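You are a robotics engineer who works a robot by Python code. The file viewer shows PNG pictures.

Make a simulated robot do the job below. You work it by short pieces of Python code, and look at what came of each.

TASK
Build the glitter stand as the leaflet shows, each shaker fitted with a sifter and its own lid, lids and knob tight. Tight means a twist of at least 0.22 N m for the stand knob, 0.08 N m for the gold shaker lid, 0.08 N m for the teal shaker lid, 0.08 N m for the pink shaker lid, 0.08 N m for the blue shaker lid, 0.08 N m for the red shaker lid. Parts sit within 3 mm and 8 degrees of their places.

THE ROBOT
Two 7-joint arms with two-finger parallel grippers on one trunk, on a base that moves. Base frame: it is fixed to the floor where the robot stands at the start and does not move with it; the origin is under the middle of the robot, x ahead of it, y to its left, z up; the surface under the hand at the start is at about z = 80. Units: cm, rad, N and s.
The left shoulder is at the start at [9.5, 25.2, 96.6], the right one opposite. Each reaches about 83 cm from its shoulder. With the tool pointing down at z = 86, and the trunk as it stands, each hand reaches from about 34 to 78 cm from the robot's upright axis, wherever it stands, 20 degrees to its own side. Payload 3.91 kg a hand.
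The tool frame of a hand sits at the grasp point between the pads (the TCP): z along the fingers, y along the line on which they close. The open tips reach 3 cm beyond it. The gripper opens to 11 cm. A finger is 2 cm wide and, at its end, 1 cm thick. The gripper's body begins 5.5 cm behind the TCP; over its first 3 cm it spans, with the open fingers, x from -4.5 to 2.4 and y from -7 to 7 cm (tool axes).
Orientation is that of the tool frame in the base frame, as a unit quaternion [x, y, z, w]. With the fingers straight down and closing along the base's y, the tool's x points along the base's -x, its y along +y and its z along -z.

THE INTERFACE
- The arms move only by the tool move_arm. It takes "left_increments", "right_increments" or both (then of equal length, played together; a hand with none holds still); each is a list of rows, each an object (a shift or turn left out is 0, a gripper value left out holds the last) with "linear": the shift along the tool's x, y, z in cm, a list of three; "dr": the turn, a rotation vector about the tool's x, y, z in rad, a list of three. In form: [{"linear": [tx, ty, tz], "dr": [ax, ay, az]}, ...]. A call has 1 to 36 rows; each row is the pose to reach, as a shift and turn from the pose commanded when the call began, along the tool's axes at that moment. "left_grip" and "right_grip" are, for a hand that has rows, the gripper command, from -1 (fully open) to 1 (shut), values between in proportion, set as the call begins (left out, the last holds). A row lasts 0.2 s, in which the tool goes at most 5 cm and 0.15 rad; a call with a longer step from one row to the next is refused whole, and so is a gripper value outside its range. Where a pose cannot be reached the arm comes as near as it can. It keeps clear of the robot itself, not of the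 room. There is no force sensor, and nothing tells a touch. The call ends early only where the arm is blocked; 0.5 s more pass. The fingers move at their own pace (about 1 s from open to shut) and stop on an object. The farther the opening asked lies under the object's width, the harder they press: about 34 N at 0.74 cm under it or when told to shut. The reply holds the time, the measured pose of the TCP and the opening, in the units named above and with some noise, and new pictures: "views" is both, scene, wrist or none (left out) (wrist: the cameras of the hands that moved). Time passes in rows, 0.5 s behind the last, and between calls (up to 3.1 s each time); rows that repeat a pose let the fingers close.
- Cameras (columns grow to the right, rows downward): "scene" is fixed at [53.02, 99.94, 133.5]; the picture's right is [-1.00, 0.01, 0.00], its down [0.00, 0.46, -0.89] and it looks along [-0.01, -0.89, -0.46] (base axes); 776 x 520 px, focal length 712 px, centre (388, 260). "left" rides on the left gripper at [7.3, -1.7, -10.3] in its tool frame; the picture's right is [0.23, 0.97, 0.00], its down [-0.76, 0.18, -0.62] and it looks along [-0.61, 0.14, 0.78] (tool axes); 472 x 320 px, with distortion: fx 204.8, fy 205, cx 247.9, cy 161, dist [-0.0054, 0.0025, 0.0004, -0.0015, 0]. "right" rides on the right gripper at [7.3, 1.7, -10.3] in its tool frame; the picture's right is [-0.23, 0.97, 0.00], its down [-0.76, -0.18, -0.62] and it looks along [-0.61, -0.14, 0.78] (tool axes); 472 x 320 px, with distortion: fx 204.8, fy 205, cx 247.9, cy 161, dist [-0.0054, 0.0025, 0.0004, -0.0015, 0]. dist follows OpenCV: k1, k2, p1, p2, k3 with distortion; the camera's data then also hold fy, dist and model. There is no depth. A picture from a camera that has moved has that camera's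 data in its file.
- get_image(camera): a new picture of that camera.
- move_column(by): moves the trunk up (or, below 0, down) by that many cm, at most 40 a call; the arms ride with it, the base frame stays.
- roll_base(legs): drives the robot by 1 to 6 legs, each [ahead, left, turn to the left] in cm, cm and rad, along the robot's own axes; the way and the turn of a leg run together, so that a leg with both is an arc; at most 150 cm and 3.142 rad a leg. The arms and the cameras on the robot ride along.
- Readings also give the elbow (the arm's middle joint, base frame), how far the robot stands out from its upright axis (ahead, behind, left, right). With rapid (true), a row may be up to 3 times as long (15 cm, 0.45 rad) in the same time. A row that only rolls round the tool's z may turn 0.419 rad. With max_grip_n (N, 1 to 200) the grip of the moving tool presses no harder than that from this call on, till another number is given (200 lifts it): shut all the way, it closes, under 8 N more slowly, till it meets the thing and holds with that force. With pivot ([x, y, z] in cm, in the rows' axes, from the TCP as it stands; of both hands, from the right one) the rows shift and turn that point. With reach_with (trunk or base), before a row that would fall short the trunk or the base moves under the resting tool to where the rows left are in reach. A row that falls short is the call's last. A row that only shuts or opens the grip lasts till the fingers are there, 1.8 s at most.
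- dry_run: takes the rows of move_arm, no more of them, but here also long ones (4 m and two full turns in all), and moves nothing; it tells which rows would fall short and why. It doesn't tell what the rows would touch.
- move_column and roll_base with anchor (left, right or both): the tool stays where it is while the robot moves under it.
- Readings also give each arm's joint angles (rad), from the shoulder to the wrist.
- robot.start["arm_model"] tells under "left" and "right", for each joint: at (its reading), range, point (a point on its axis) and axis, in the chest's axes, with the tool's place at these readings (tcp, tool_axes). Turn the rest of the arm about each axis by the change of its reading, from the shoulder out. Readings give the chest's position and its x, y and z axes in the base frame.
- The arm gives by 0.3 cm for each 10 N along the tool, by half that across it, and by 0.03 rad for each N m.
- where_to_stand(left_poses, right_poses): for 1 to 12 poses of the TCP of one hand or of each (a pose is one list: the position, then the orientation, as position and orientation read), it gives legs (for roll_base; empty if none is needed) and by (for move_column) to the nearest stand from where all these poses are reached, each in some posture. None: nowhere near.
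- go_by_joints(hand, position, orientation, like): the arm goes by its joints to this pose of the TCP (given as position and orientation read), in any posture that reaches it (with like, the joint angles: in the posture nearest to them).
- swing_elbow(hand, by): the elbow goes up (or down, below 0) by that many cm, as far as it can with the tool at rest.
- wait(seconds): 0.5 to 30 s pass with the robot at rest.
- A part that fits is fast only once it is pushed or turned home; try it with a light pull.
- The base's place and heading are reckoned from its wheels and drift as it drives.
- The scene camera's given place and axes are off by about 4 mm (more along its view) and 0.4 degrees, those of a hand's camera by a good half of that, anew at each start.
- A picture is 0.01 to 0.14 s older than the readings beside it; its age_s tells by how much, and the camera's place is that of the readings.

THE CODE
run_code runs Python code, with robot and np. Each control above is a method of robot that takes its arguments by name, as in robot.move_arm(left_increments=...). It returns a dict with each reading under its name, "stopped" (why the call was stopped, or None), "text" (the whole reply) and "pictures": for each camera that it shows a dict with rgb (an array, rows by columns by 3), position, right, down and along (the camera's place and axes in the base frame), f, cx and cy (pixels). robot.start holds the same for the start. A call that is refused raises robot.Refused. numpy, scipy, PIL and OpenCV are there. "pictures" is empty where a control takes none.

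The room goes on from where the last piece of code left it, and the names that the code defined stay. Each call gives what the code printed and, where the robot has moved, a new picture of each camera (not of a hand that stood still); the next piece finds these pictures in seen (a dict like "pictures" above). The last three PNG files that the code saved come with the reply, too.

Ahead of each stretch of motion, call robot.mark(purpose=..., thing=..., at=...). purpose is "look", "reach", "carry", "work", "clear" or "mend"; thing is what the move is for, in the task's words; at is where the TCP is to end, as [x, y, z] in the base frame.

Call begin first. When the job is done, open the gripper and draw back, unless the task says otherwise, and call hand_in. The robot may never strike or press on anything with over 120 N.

Request:
begin()

```text
The code runs in /workdir/runs/start0.
time_s: 0.0
left_position: [45.83, 36.67, 109.47]
left_orientation: [0.0, 1.0, 0.0, 0.0]
left_grip_width: 10.99
left_joint angles: [0.358, 2.325, 0.716, 1.562, 2.307, -1.815, 0.473]
left_elbow: [18.53, 48.0, 119.01]
right_position: [42.73, -5.74, 114.63]
right_orientation: [0.001, 1.0, 0.0, 0.0]
right_grip_width: 11.03
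right_joint angles: [2.957, 0.272, -1.401, 1.367, -0.894, 2.011, -1.827]
right_elbow: [33.65, -31.18, 118.85]
trunk travel left (down, up): [-22.5, 28.9]
robot x, y, heading: [-0.04, 0.44, -0.002]
stands out: [50.8, 32.3, 56.1, 38.4]
chest position: [7.81, 0.06, 98.0]
chest axes: [[0.7927, 0.0, -0.6096], [0.0, 1.0, 0.0], [0.6096, 0.0, 0.7927]]
at 0 s; pictures: scene, right, left
```

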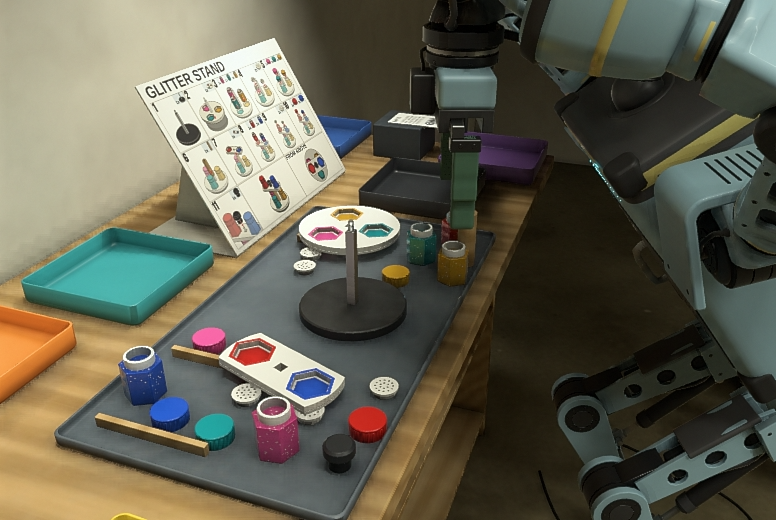

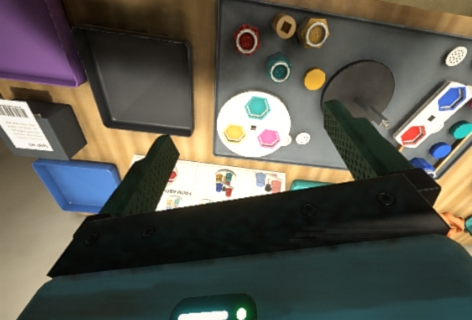

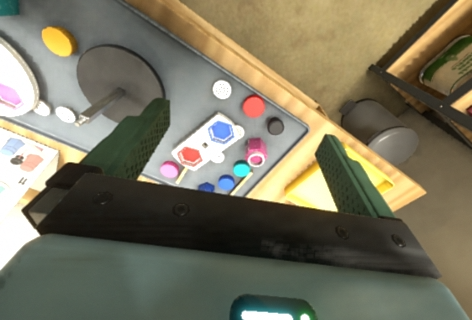

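```python
from PIL import Image
import cv2, os
print(robot.start.keys())
print({k:v for k,v in robot.start.items() if k not in ('pictures','text')})
for c,p in robot.start['pictures'].items():
    print(c,{k:v for k,v in p.items() if k!='rgb'})
def crop(rgb,box,s,name,interp=cv2.INTER_CUBIC):
    x0,y0,x1,y1=box
    im=cv2.resize(np.ascontiguousarray(rgb[y0:y1,x0:x1]),None,fx=s,fy=s,interpolation=interp)
    Image.fromarray(im).save(name)
S=robot.start['pictures']['scene']['rgb']
crop(S,(125,30,355,265),5,'leaf.png')
crop(S,(280,180,500,350),6,'a.png')
crop(S,(80,310,420,490),4,'b.png')
print(os.getcwd())
```

```text
dict_keys(['stopped', 'text', 'time_s', 'left_position', 'left_orientation', 'left_grip_width', 'left_joint angles', 'left_elbow', 'right_position', 'right_orientation', 'right_grip_width', 'right_joint angles', 'right_elbow', 'trunk travel left (down, up)', 'robot x, y, heading', 'stands out', 'chest position', 'chest axes', 'pictures', 'arm_model'])
{'stopped': None, 'time_s': 0.0, 'left_position': [45.83, 36.67, 109.47], 'left_orientation': [0.0, 1.0, 0.0, 0.0], 'left_grip_width': 10.99, 'left_joint angles': [0.358, 2.325, 0.716, 1.562, 2.307, -1.815, 0.473], 'left_elbow': [18.53, 48.0, 119.01], 'right_position': [42.73, -5.74, 114.63], 'right_orientation': [0.001, 1.0, 0.0, 0.0], 'right_grip_width': 11.03, 'right_joint angles': [2.957, 0.272, -1.401, 1.367, -0.894, 2.011, -1.827], 'right_elbow': [33.65, -31.18, 118.85], 'trunk travel left (down, up)': [-22.5, 28.9], 'robot x, y, heading': [-0.04, 0.44, -0.002], 'stands out': [50.8, 32.3, 56.1, 38.4], 'chest position': [7.81, 0.06, 98.0], 'chest axes': [[0.7927, 0.0, -0.6096], [0.0, 1.0, 0.0], [0.6096, 0.0, 0.7927]], 'arm_model': {'left': {'at': [0.35832, 2.32443, 0.71541, 1.56294, 2.3082, -1.81462, 0.47368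], 'range': [[-1.15192, 2.96706], [-0.40143, 2.56563], [-2.56563, 2.56563], [0.03491, 2.51327], [-2.86234, 2.86234], [-2.00713, 2.00713], [-3.00197, 3.00197]], 'point': [[2.0, 18.2, 0.0], [2.0, 25.2, 0.0], [-0.4, 32.48, 6.4], [-4.37, 48.12, 23.47], [0.18, 45.96, 32.43], [11.41, 36.71, 47.42], [14.76, 36.71, 43.06]], 'axis': [[0.0, -1.0, 0.0], [0.9365, 0.0, 0.3506], [0.2399, -0.7292, -0.6409], [0.8072, 0.5166, -0.2855], [-0.5374, 0.4431, -0.7176], [-0.362, -0.8897, -0.2782], [-0.6095, 0.0, 0.7928]], 'slides': [False, False, False, False, False, False, False], 'tcp': [22.99, 36.71, 32.35], 'tool_axes': [[-0.7928, 0.0005, -0.6095], [0.0004, 1.0, 0.0003], [0.6095, 0.0, -0.7928]]}, 'right': {'at': [2.95589, 0.2721, -1.40237, 1.36589, -0.89396, 2.00992, -1.82719], 'range': [[-1.15192, 2.96706], [-0.40143, 2.56563], [-2.56563, 2.56563], [0.03491, 2.51327], [-2.86234, 2.86234], [-2.00713, 2.00713], [-3.00197, 3.00197]], 'point': [[2.0, -18.2, 0.0], [2.0, -25.2, 0.0], [3.78, -27.88, 9.45], [7.57, -31.29, 32.38], [7.41, -24.06, 39.68], [5.8, -5.78, 49.66], [9.15, -5.78, 45.3]], 'axis': [[0.0, -1.0, 0.0], [0.9828, 0.0, -0.1847], [0.1779, -0.2687, 0.9466], [-0.9772, -0.1615, 0.1378], [-0.0772, 0.8751, 0.4778], [-0.7662, 0.2546, -0.5901], [0.6103, 0.0005, -0.7922]], 'slides': [False, False, False, False, False, False, False], 'tcp': [17.39, -5.77, 34.61], 'tool_axes': [[-0.7922, 0.0011, -0.6103], [0.0005, 1.0, 0.0011], [0.6103, 0.0005, -0.7922]]}}}
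scene {'position': array([ 53.02,  99.94, 133.5 ]), 'right': array([-1.    ,  0.0062,  0.    ]), 'down': array([ 0.0029,  0.4602, -0.8878]), 'along': array([-0.0055, -0.8878, -0.4602]), 'f': 712.4, 'cx': 388.0, 'cy': 260.0, 'age_s': 0.093}
right {'position': array([ 35.29,  -4.02, 125.01]), 'right': array([2.286e-01, 9.735e-01, 1.000e-04]), 'down': array([ 0.7603, -0.1786,  0.6247]), 'along': array([ 0.6081, -0.1427, -0.7809]), 'f': 204.8, 'cx': 247.9, 'cy': 161.0, 'fy': 205.0, 'dist': array([-0.0054,  0.0025,  0.0004, -0.0015,  0.    ]), 'model': 'radial', 'age_s': 0.029}
left {'position': array([ 38.49,  35.14, 119.81]), 'right': array([-0.228 ,  0.9737,  0.0021]), 'down': array([0.7618, 0.177 , 0.6233]), 'along': array([ 0.6065,  0.1437, -0.7821]), 'f': 204.8, 'cx': 247.9, 'cy': 161.0, 'fy': 205.0, 'dist': array([-0.0054,  0.0025,  0.0004, -0.0015,  0.    ]), 'model': 'radial', 'age_s': 0.042}
/workdir/runs/start0
at 0 s; pictures: leaf.png, a.png, b.png
```

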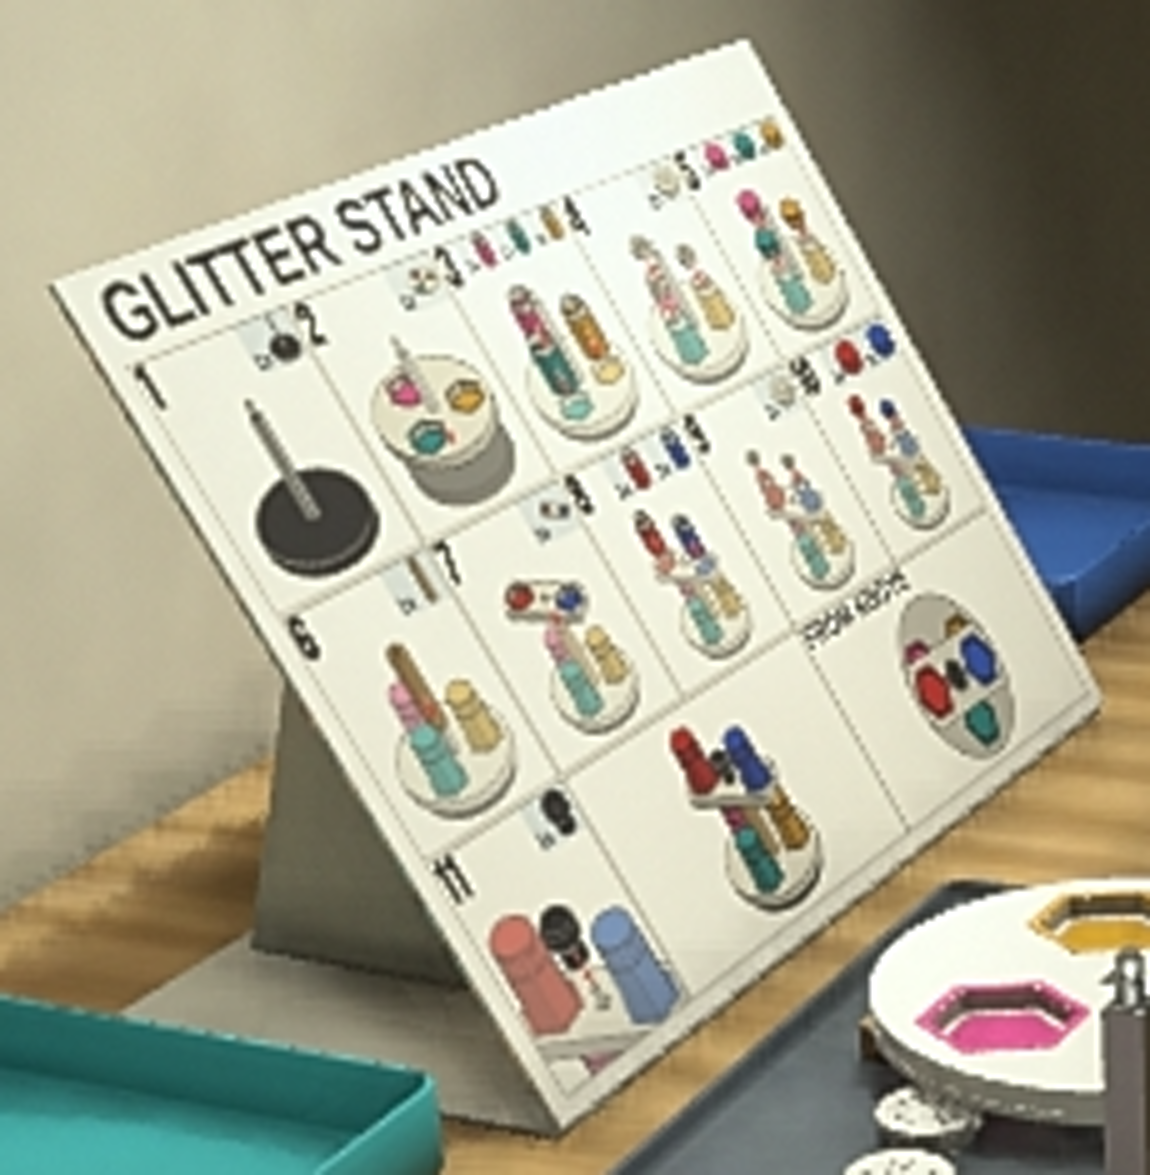

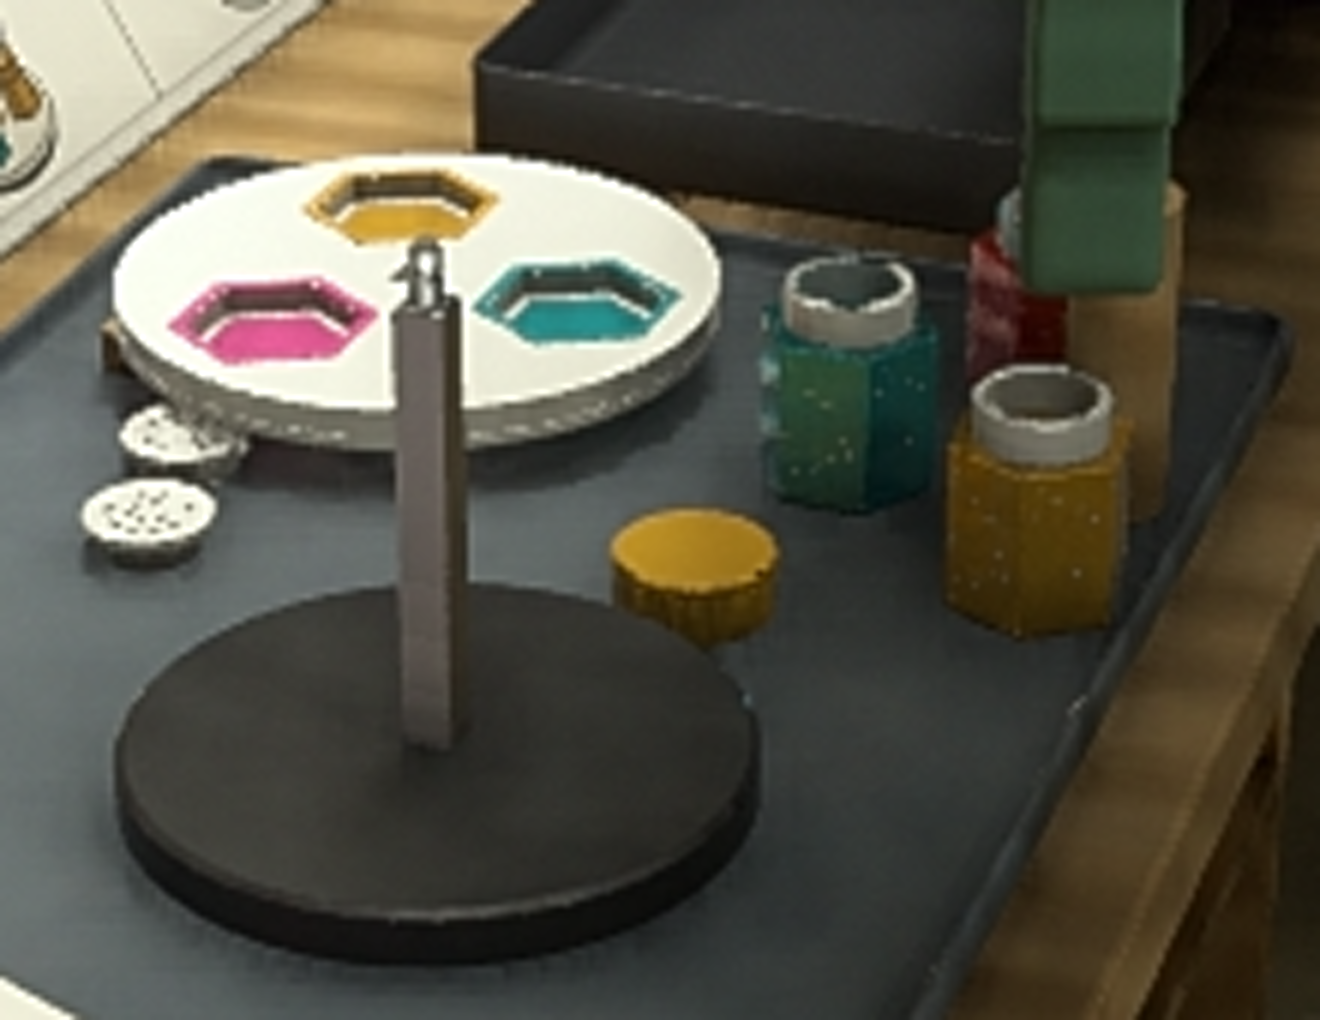

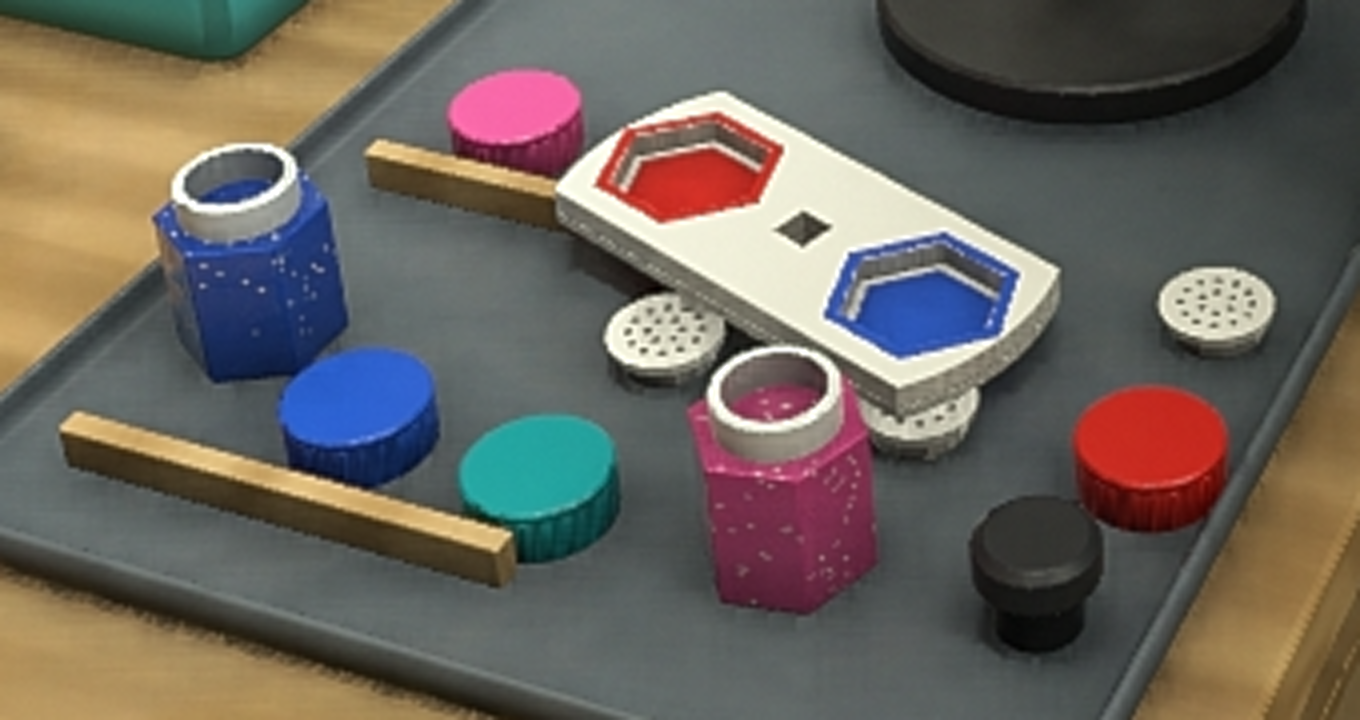

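```python
def grab(cam,n=6):
    acc=[];p=None
    for i in range(n):
        r=robot.get_image(camera=cam)
        p=r['pictures'][cam]; acc.append(p['rgb'].astype(np.float32))
    q=dict(p); q['rgb']=np.clip(np.mean(acc,0)+0.5,0,255).astype(np.uint8); q['f32']=np.mean(acc,0)
    return q
r=robot.get_image(camera='scene'); print(r.keys(), r['text'])
S0=grab('scene',10); L0=grab('left',8); R0=grab('right',8)
src=np.float32([[125+48/5,30+285/5],[125+748/5,30+38/5],[125+1100/5,30+695/5],[125+562/5,30+1130/5]])-0.5
dst=np.float32([[0,0],[1500,0],[1500,1100],[0,1100]])
H=cv2.getPerspectiveTransform(src,dst)
Image.fromarray(cv2.warpPerspective(S0['rgb'],H,(1500,1100),flags=cv2.INTER_LANCZOS4)).save('leaf.png')
crop(R0['rgb'],(140,0,472,220),4,'a.png')
crop(L0['rgb'],(0,0,340,220),4,'b.png')
print(robot.get_image(camera='scene')['text'])
```

```text
dict_keys(['stopped', 'text', 'taken', 'pictures']) taken
taken
at 0 s; pictures: leaf.png, a.png, b.png
```

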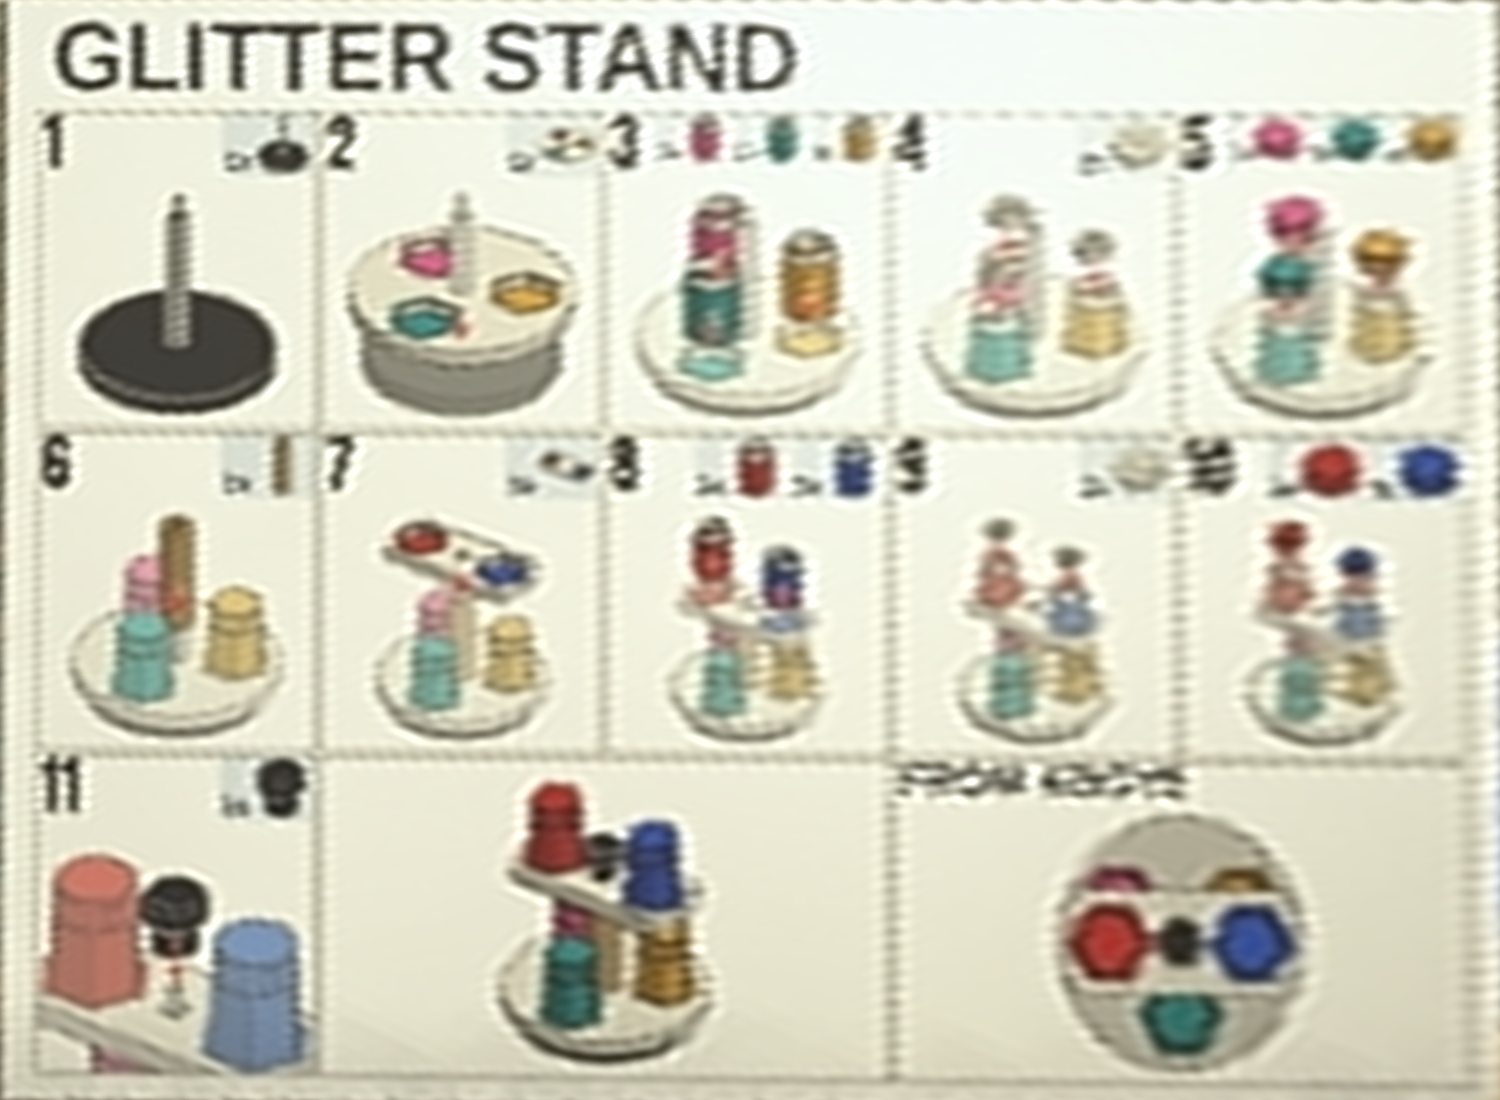

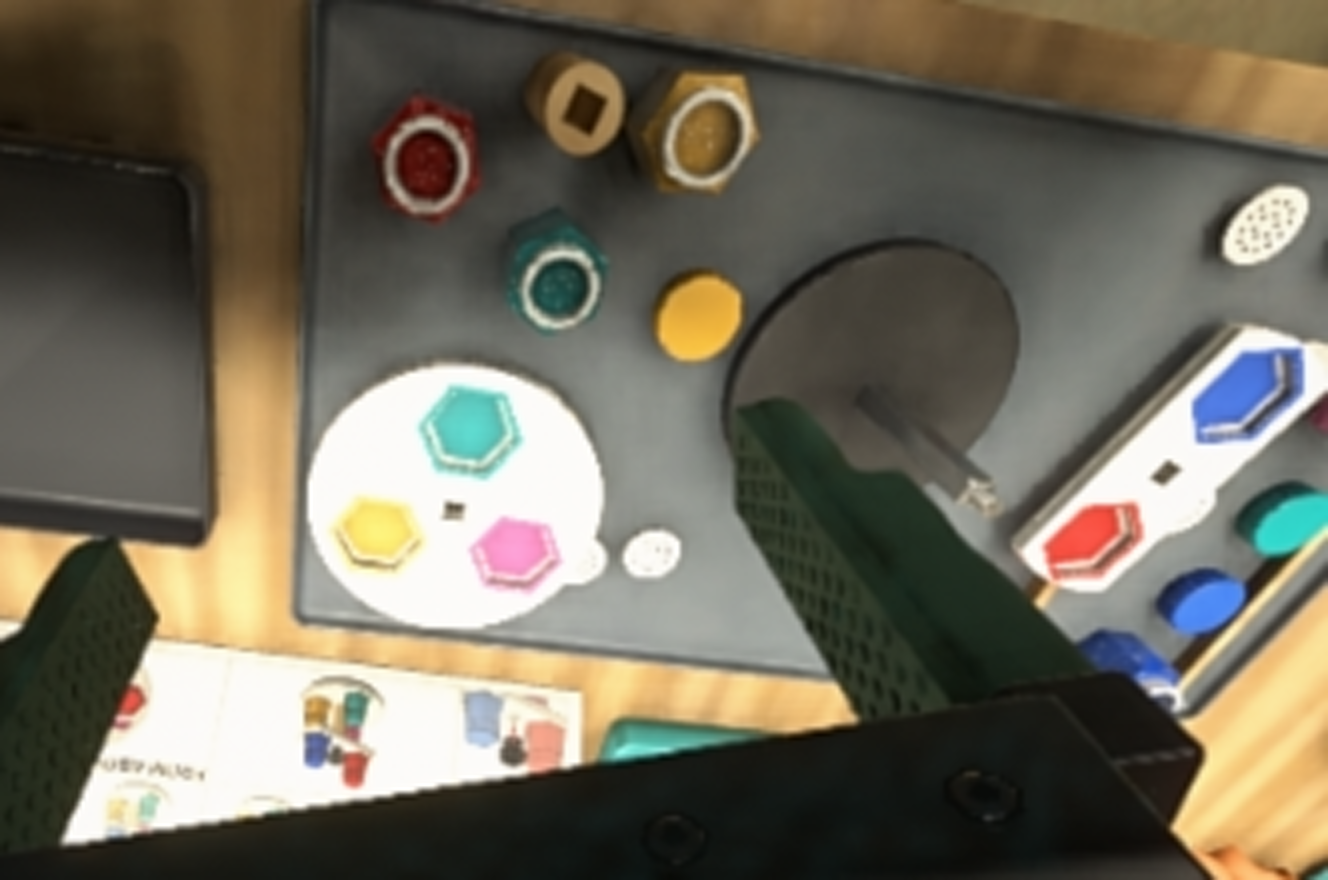

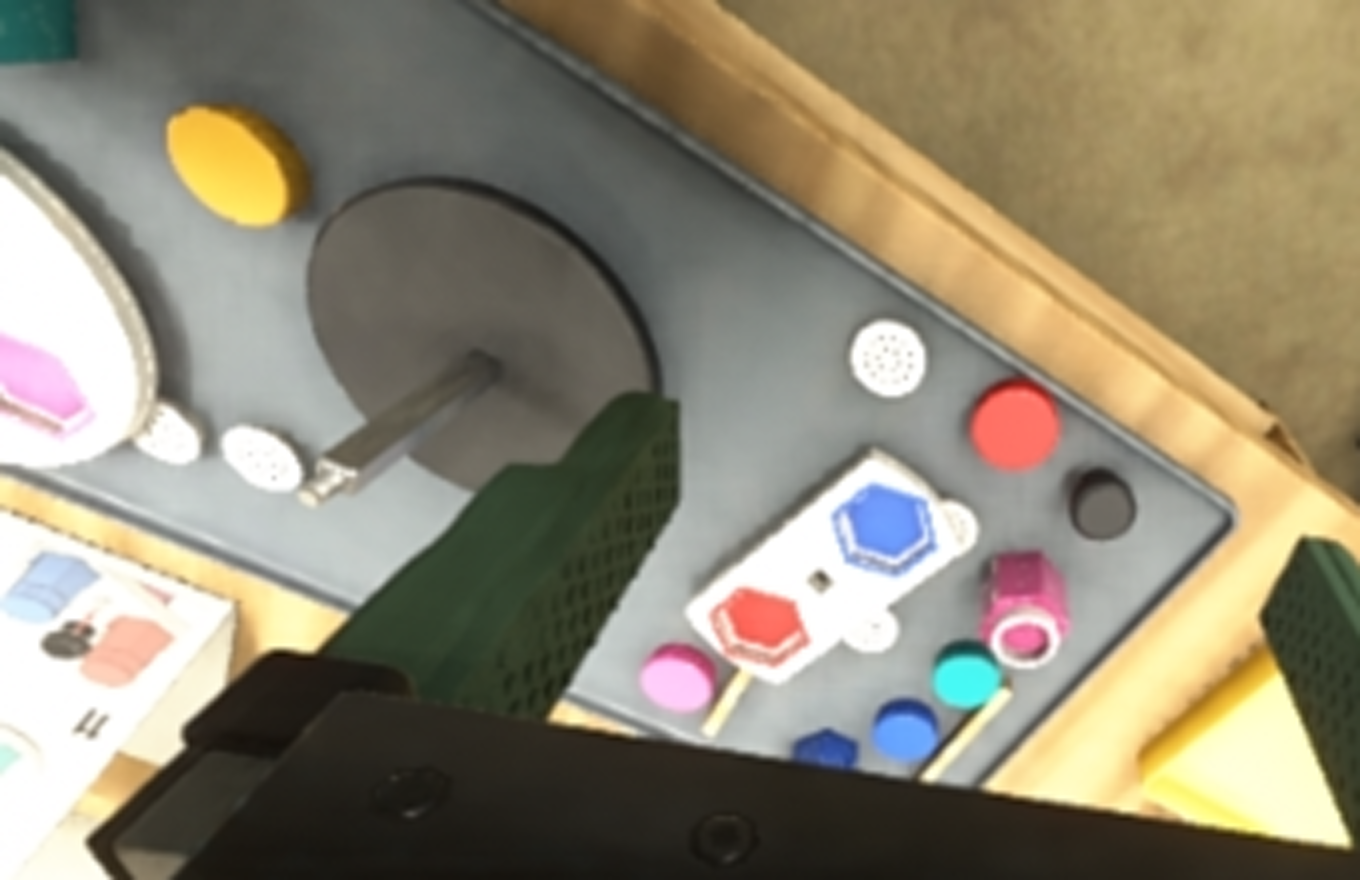

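```python
from scipy.spatial.transform import Rotation as Rot
from scipy.optimize import least_squares
np.set_printoptions(precision=3,suppress=True,linewidth=160)
def camR(p):
    R=np.array([p['right'],p['down'],p['along']],float)
    U,_,Vt=np.linalg.svd(R); return U@Vt
def camK(p): return np.array([[p['f'],0,p['cx']],[0,p.get('fy',p['f']),p['cy']],[0,0,1.]])
def proj(p,X):
    X=np.atleast_2d(np.array(X,float)); c=(X-p['position'])@camR(p).T
    x=c[:,0]/c[:,2]; y=c[:,1]/c[:,2]
    d=p.get('dist')
    if d is not None:
        k1,k2,p1,p2,k3=d; r2=x*x+y*y; f=1+k1*r2+k2*r2**2+k3*r2**3
        x,y=x*f+2*p1*x*y+p2*(r2+2*x*x), y*f+p1*(r2+2*y*y)+2*p2*x*y
    return np.stack([p['f']*x+p['cx'],p.get('fy',p['f'])*y+p['cy']],1)
def ray(p,uv):
    uv=np.atleast_2d(np.array(uv,float)); d=p.get('dist')
    n=cv2.undistortPoints(uv.reshape(-1,1,2),camK(p),np.array(d) if d is not None else None).reshape(-1,2)
    v=np.c_[n,np.ones(len(n))]@camR(p); return v/np.linalg.norm(v,axis=1,keepdims=True)
def onz(p,uv,z):
    v=ray(p,uv); t=(z-p['position'][2])/v[:,2]; return np.squeeze(p['position']+v*t[:,None])
def tri(obs):
    A=np.zeros((3,3));b=np.zeros(3)
    for p,uv in obs:
        v=ray(p,uv)[0]; M=np.eye(3)-np.outer(v,v); A+=M; b+=M@p['position']
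    X=np.linalg.solve(A,b)
    s=least_squares(lambda X:np.concatenate([proj(p,X)[0]-uv for p,uv in obs]),X)
    return s.x,s.fun
# crop coords -> pixel (continuous, pixel centre at +0.5?)
def cp(x,y,box,s): return np.array([box[0]+x/s,box[1]+y/s])
Sa=lambda x,y:(S0,cp(x,y,(280,180),6)); Sb=lambda x,y:(S0,cp(x,y,(80,310),4))
Ra=lambda x,y:(R0,cp(x,y,(140,0),4)); La=lambda x,y:(L0,cp(x,y,(0,0),4))
pts={'goldlid':[Sa(694,549),Ra(699,316),La(228,166)],
'posttop':[Sa(426,243),Ra(988,505),La(310,495)],
'postbase':[Sa(433,745),Ra(872,402),La(482,368)],
'teal top':[Sa(850,283),Ra(560,288)],
'gold top':[Sa(1043,396),Ra(708,137)],
'lower hole':[Sa(420,268),Ra(454,511)],
'teal pocket':[Sa(578,300),Ra(471,432)],
'pink pocket':[Sa(272,320),Ra(516,553)],
'gold pocket':[Sa(402,208),Ra(380,533)],
'sif1':[Sa(149,513),Ra(652,553),La(262,458)],
'sif3':[Sb(1217,303),Ra(1265,225),La(888,358)],
'upper hole':[Sb(802,228),Ra(1166,472),La(820,580)],
'red pocket':[Sb(690,167),Ra(1092,542),La(758,626)],
'blue pocket':[Sb(922,295),Ra(1248,395),La(886,528)],
'redlid':[Sb(1151,438),La(1015,425)],
'knob':[Sb(1037,535),La(1103,505)],
'pinktop':[Sb(775,388),La(1023,638)],
'teallid':[Sb(538,465),La(967,677),Ra(1288,522)],
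'bluelid':[Sb(357,398),La(905,732),Ra(1203,602)],
'pinklid':[Sb(515,108),La(677,679)],
'sif4':[Sb(665,333),La(871,628)],
}
for k,o in pts.items():
    X,f=tri(o); print(k,X,f)
```

```text
goldlid [51.048  6.482 82.563] [ 1.655  3.276  1.54   0.649 -3.002  2.033]
posttop [57.214 15.153 94.748] [ 0.88   4.282  1.786  1.04  -3.222  1.588]
postbase [57.374 15.23  82.531] [ 0.6    1.189  0.456 -0.872 -1.668  1.868]
teal top [46.918 -0.855 86.903] [1.498 0.513 0.064 1.67 ]
gold top [42.482  5.723 86.901] [1.606 0.332 0.084 1.54 ]
lower hole [58.515 -8.15  84.005] [1.    0.619 0.021 1.596]
teal pocket [54.086 -6.249 83.904] [1.174 0.597 0.037 1.666]
pink pocket [62.399 -5.203 83.781] [1.161 0.8   0.016 2.059]
gold pocket [ 59.185 -12.724  83.774] [1.209 0.791 0.021 1.952]
sif1 [65.046  3.351 82.045] [ 0.933  2.754  1.356  0.37  -2.746  1.984]
sif3 [52.902 33.067 82.132] [ 1.212  1.525  1.164  0.033 -3.212  1.939]
upper hole [65.11  31.356 83.593] [ 1.103  1.664  1.045  0.363 -2.964  2.163]
red pocket [68.903 28.366 83.715] [ 0.838  1.523  0.901 -0.011 -2.624  2.134]
blue pocket [61.307 34.308 83.392] [ 1.308  1.639  1.016  0.24  -3.164  2.456]
redlid [54.624 39.806 82.888] [ 1.884  0.926 -1.773  3.208]
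knob [57.378 44.912 84.076] [ 1.987  1.062 -2.115  3.859]
pinktop [64.136 42.553 86.856] [ 1.306  1.023 -1.561  2.996]
teallid [71.102 40.461 82.538] [ 0.912  1.416 -3.467  2.292  1.176  0.212]
bluelid [76.68  37.622 82.485] [ 1.013  1.549 -3.113  2.388  1.022  0.728]
pinklid [75.203 23.878 82.871] [ 1.326  1.612 -1.698  3.479]
sif4 [68.647 34.799 82.553] [ 1.1    0.988 -1.36   2.664]
at 0 s; pictures: none, as the robot has not moved
```

```python
def gam(rgb,g): return (255*(rgb/255.)**g).astype(np.uint8)
crop(gam(S0['rgb'],0.7),(160,315,360,440),7,'a.png',cv2.INTER_LANCZOS4)
crop(gam(S0['rgb'],0.7),(280,190,420,290),10,'b.png',cv2.INTER_LANCZOS4)
def ortho(p,cx,cy,half,z,ppc=40):
    # top view: up = +x, left = +y
    n=int(2*half*ppc); ii,jj=np.mgrid[0:n,0:n]
    X=np.stack([cx+half-(ii+.5)/ppc, cy+half-(jj+.5)/ppc, np.full(ii.shape,z)],-1).reshape(-1,3)
    uv=proj(p,X).reshape(n,n,2).astype(np.float32)-0.5
    return cv2.remap(p['rgb'],uv[...,0],uv[...,1],cv2.INTER_CUBIC)
def gridded(im,cx,cy,half,ppc,step=5):
    im=im.copy()
    for x in np.arange(np.ceil((cx-half)/step)*step,cx+half,step):
        i=int((cx+half-x)*ppc); cv2.line(im,(0,i),(im.shape[1],i),(0,255,0),1); cv2.putText(im,'x%g'%x,(2,i-3),0,0.45,(255,255,0),1)
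    for y in np.arange(np.ceil((cy-half)/step)*step,cy+half,step):
        j=int((cy+half-y)*ppc); cv2.line(im,(j,0),(j,im.shape[0]),(0,255,0),1); cv2.putText(im,'y%g'%y,(j+2,12),0,0.45,(255,255,0),1)
    return im
Image.fromarray(gridded(ortho(S0,62,15,45,82,14),62,15,45,14,10)).save('c.png')
```

```text
at 0 s; pictures: a.png, b.png, c.png
```

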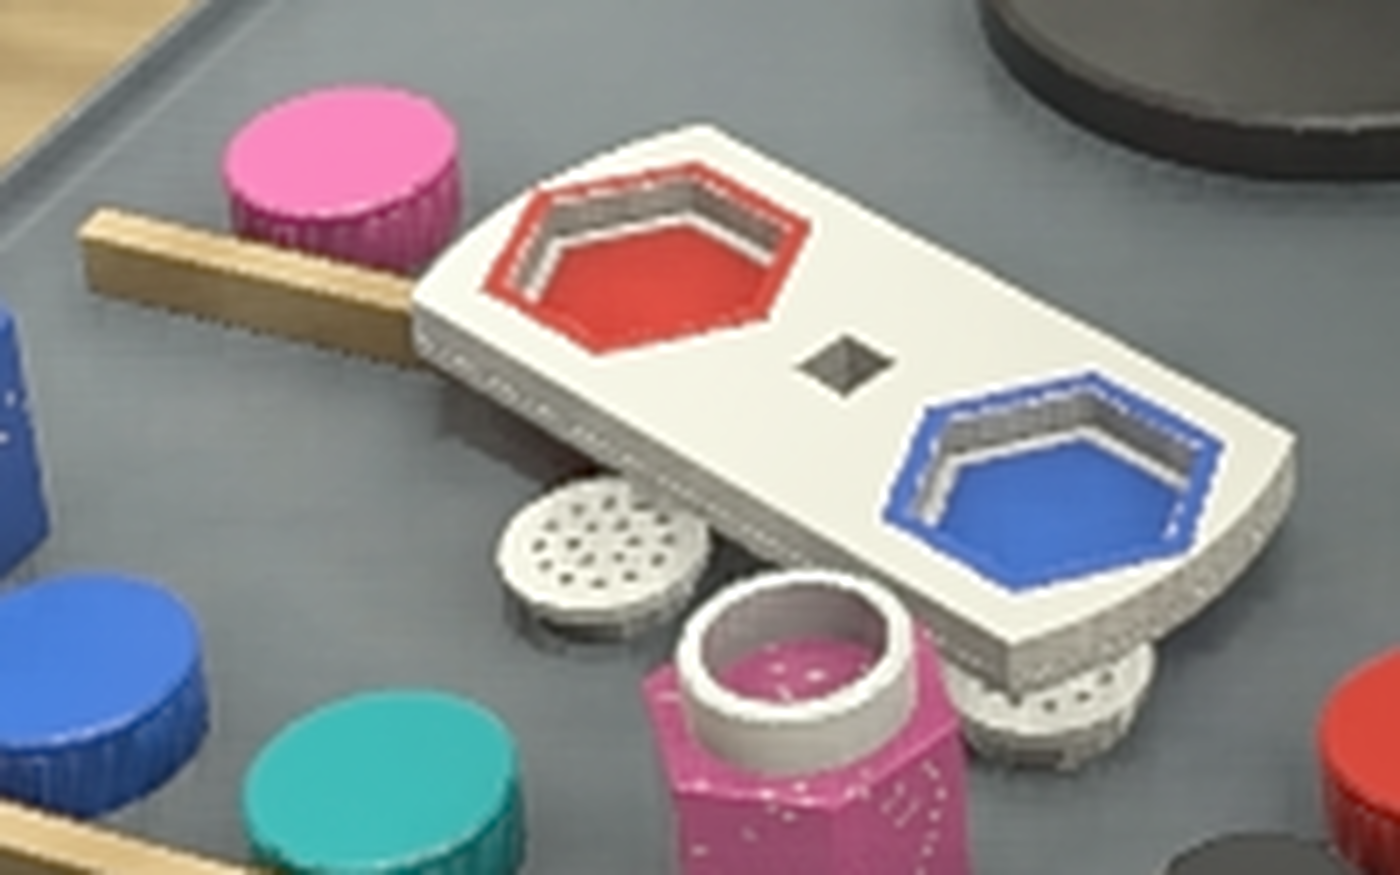

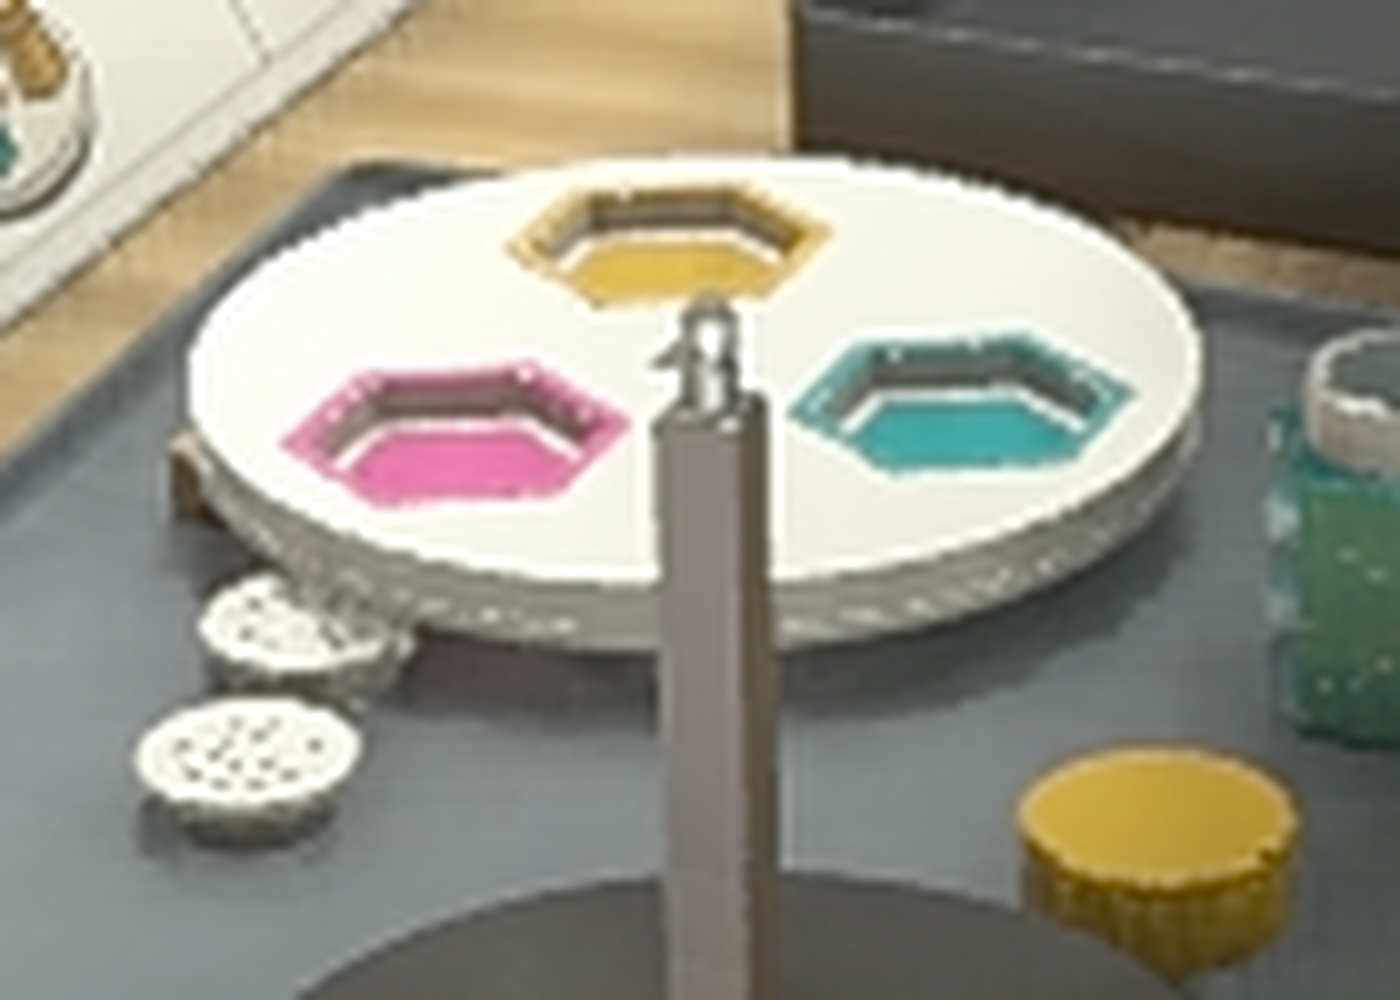

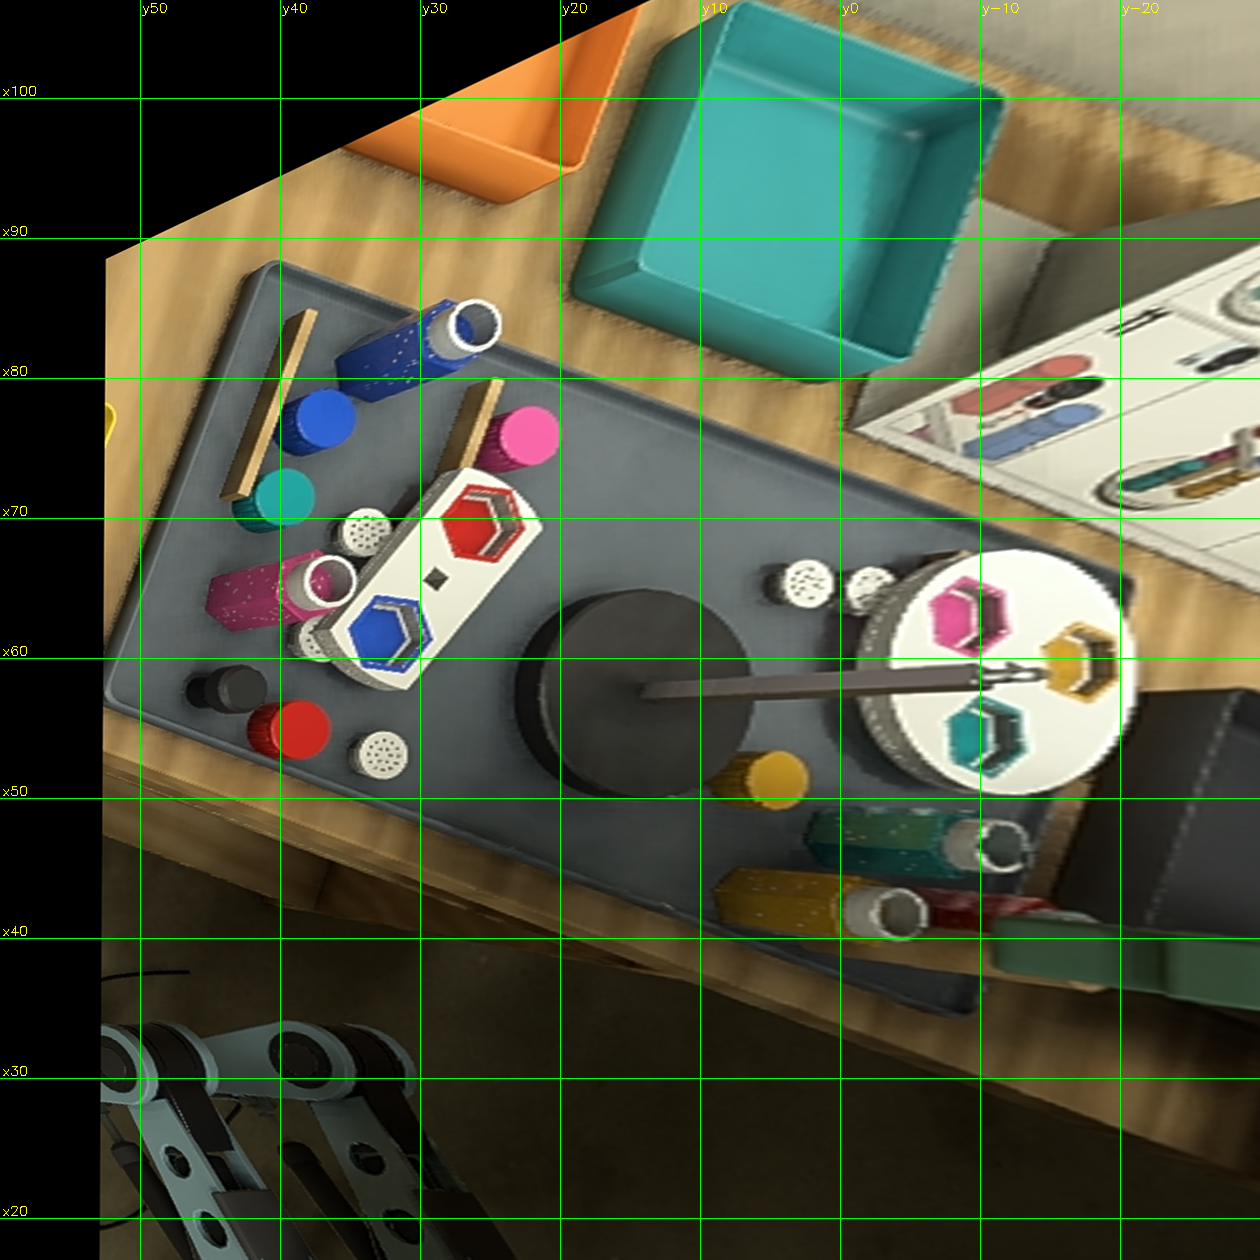

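```python
def T_of(pos,q):
    T=np.eye(4); T[:3,:3]=Rot.from_quat(q).as_matrix(); T[:3,3]=pos; return T
st=robot.start
TL=T_of(st['left_position'],st['left_orientation']); TR=T_of(st['right_position'],st['right_orientation'])
def planeview(p,T,fn,n0,n1):
    ii,jj=np.mgrid[0:n0,0:n1]
    X=fn(ii+.5,jj+.5).reshape(-1,3)@T[:3,:3].T+T[:3,3]
    uv=proj(p,X).reshape(n0,n1,2).astype(np.float32)-0.5
    return cv2.remap(p['rgb'],uv[...,0],uv[...,1],cv2.INTER_CUBIC)
ims=[]
for p,T in((L0,TL),(R0,TR)):
    ppc=60
    im=gam(planeview(p,T,lambda i,j:np.stack([np.full(i.shape,1.0),j/ppc-10,4-i/ppc],-1),11*ppc,20*ppc),0.55)
    for z in range(-7,5): cv2.line(im,(0,(4-z)*ppc),(20*ppc,(4-z)*ppc),(255,255,0),1); cv2.putText(im,str(z),(2,(4-z)*ppc-2),0,.5,(255,0,0),1)
    for y in range(-10,11): cv2.line(im,((y+10)*ppc,0),((y+10)*ppc,11*ppc),(255,255,0),1); cv2.putText(im,str(y),((y+10)*ppc+2,12),0,.5,(255,0,0),1)
    ims.append(im)
Image.fromarray(np.vstack(ims)).save('a.png')
crop(gam(S0['rgb'],0.7),(390,0,560,250),5,'b.png')
crop(gam(L0['rgb'],0.8),(272,0,472,220),5,'c.png')
print('bin',onz(L0,(385,135),30),onz(L0,(350,110),0),onz(L0,(345,108),30))
print('rack',[onz(L0,(372,68),z) for z in (0,40,80)])
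print('edge',onz(L0,(200,25),80),onz(L0,(425,195),80),onz(R0,(380,0),80),onz(S0,(553,157),80),onz(S0,(383,510),80))
Q=lambda yaw:(Rot.from_euler('z',yaw)*Rot.from_quat([0,1,0,0])).as_quat().tolist()
q=Q(-0.35)
print(robot.where_to_stand(left_poses=[[80,33,86]+q,[76.7,37.6,84]+q,[57.4,45,85]+q,[57.3,15.2,105]+q,[57.3,15.2,88]+q],right_poses=[[58.5,-8,86]+q,[39,-6,87]+q,[57.3,15.2,108]+q,[57.3,15.2,86]+q,[65,3,84]+q]))
```

```text
bin [ 75.652 116.199  30.   ] [ 77.14  110.216   0.   ] [67.101 88.607 30.   ]
rack [array([ 52.012, 109.001,  -0.   ]), array([47.498, 84.342, 40.   ]), array([42.983, 59.682, 80.   ])]
edge [43.587 28.44  80.   ] [69.96  95.204 80.   ] [40.802 18.278 80.   ] [ 14.727 -53.683  80.   ] [53.195 49.589 80.   ]
{'stopped': None, 'text': 'legs: [[15.0, 15.0, 0.0], [0.0, 0.0, -0.262]]\nby: 20.0', 'legs': [[15.0, 15.0, 0.0], [0.0, 0.0, -0.262]], 'by': 20.0, 'pictures': {}}
at 0 s; pictures: scene, a.png, b.png, c.png
```

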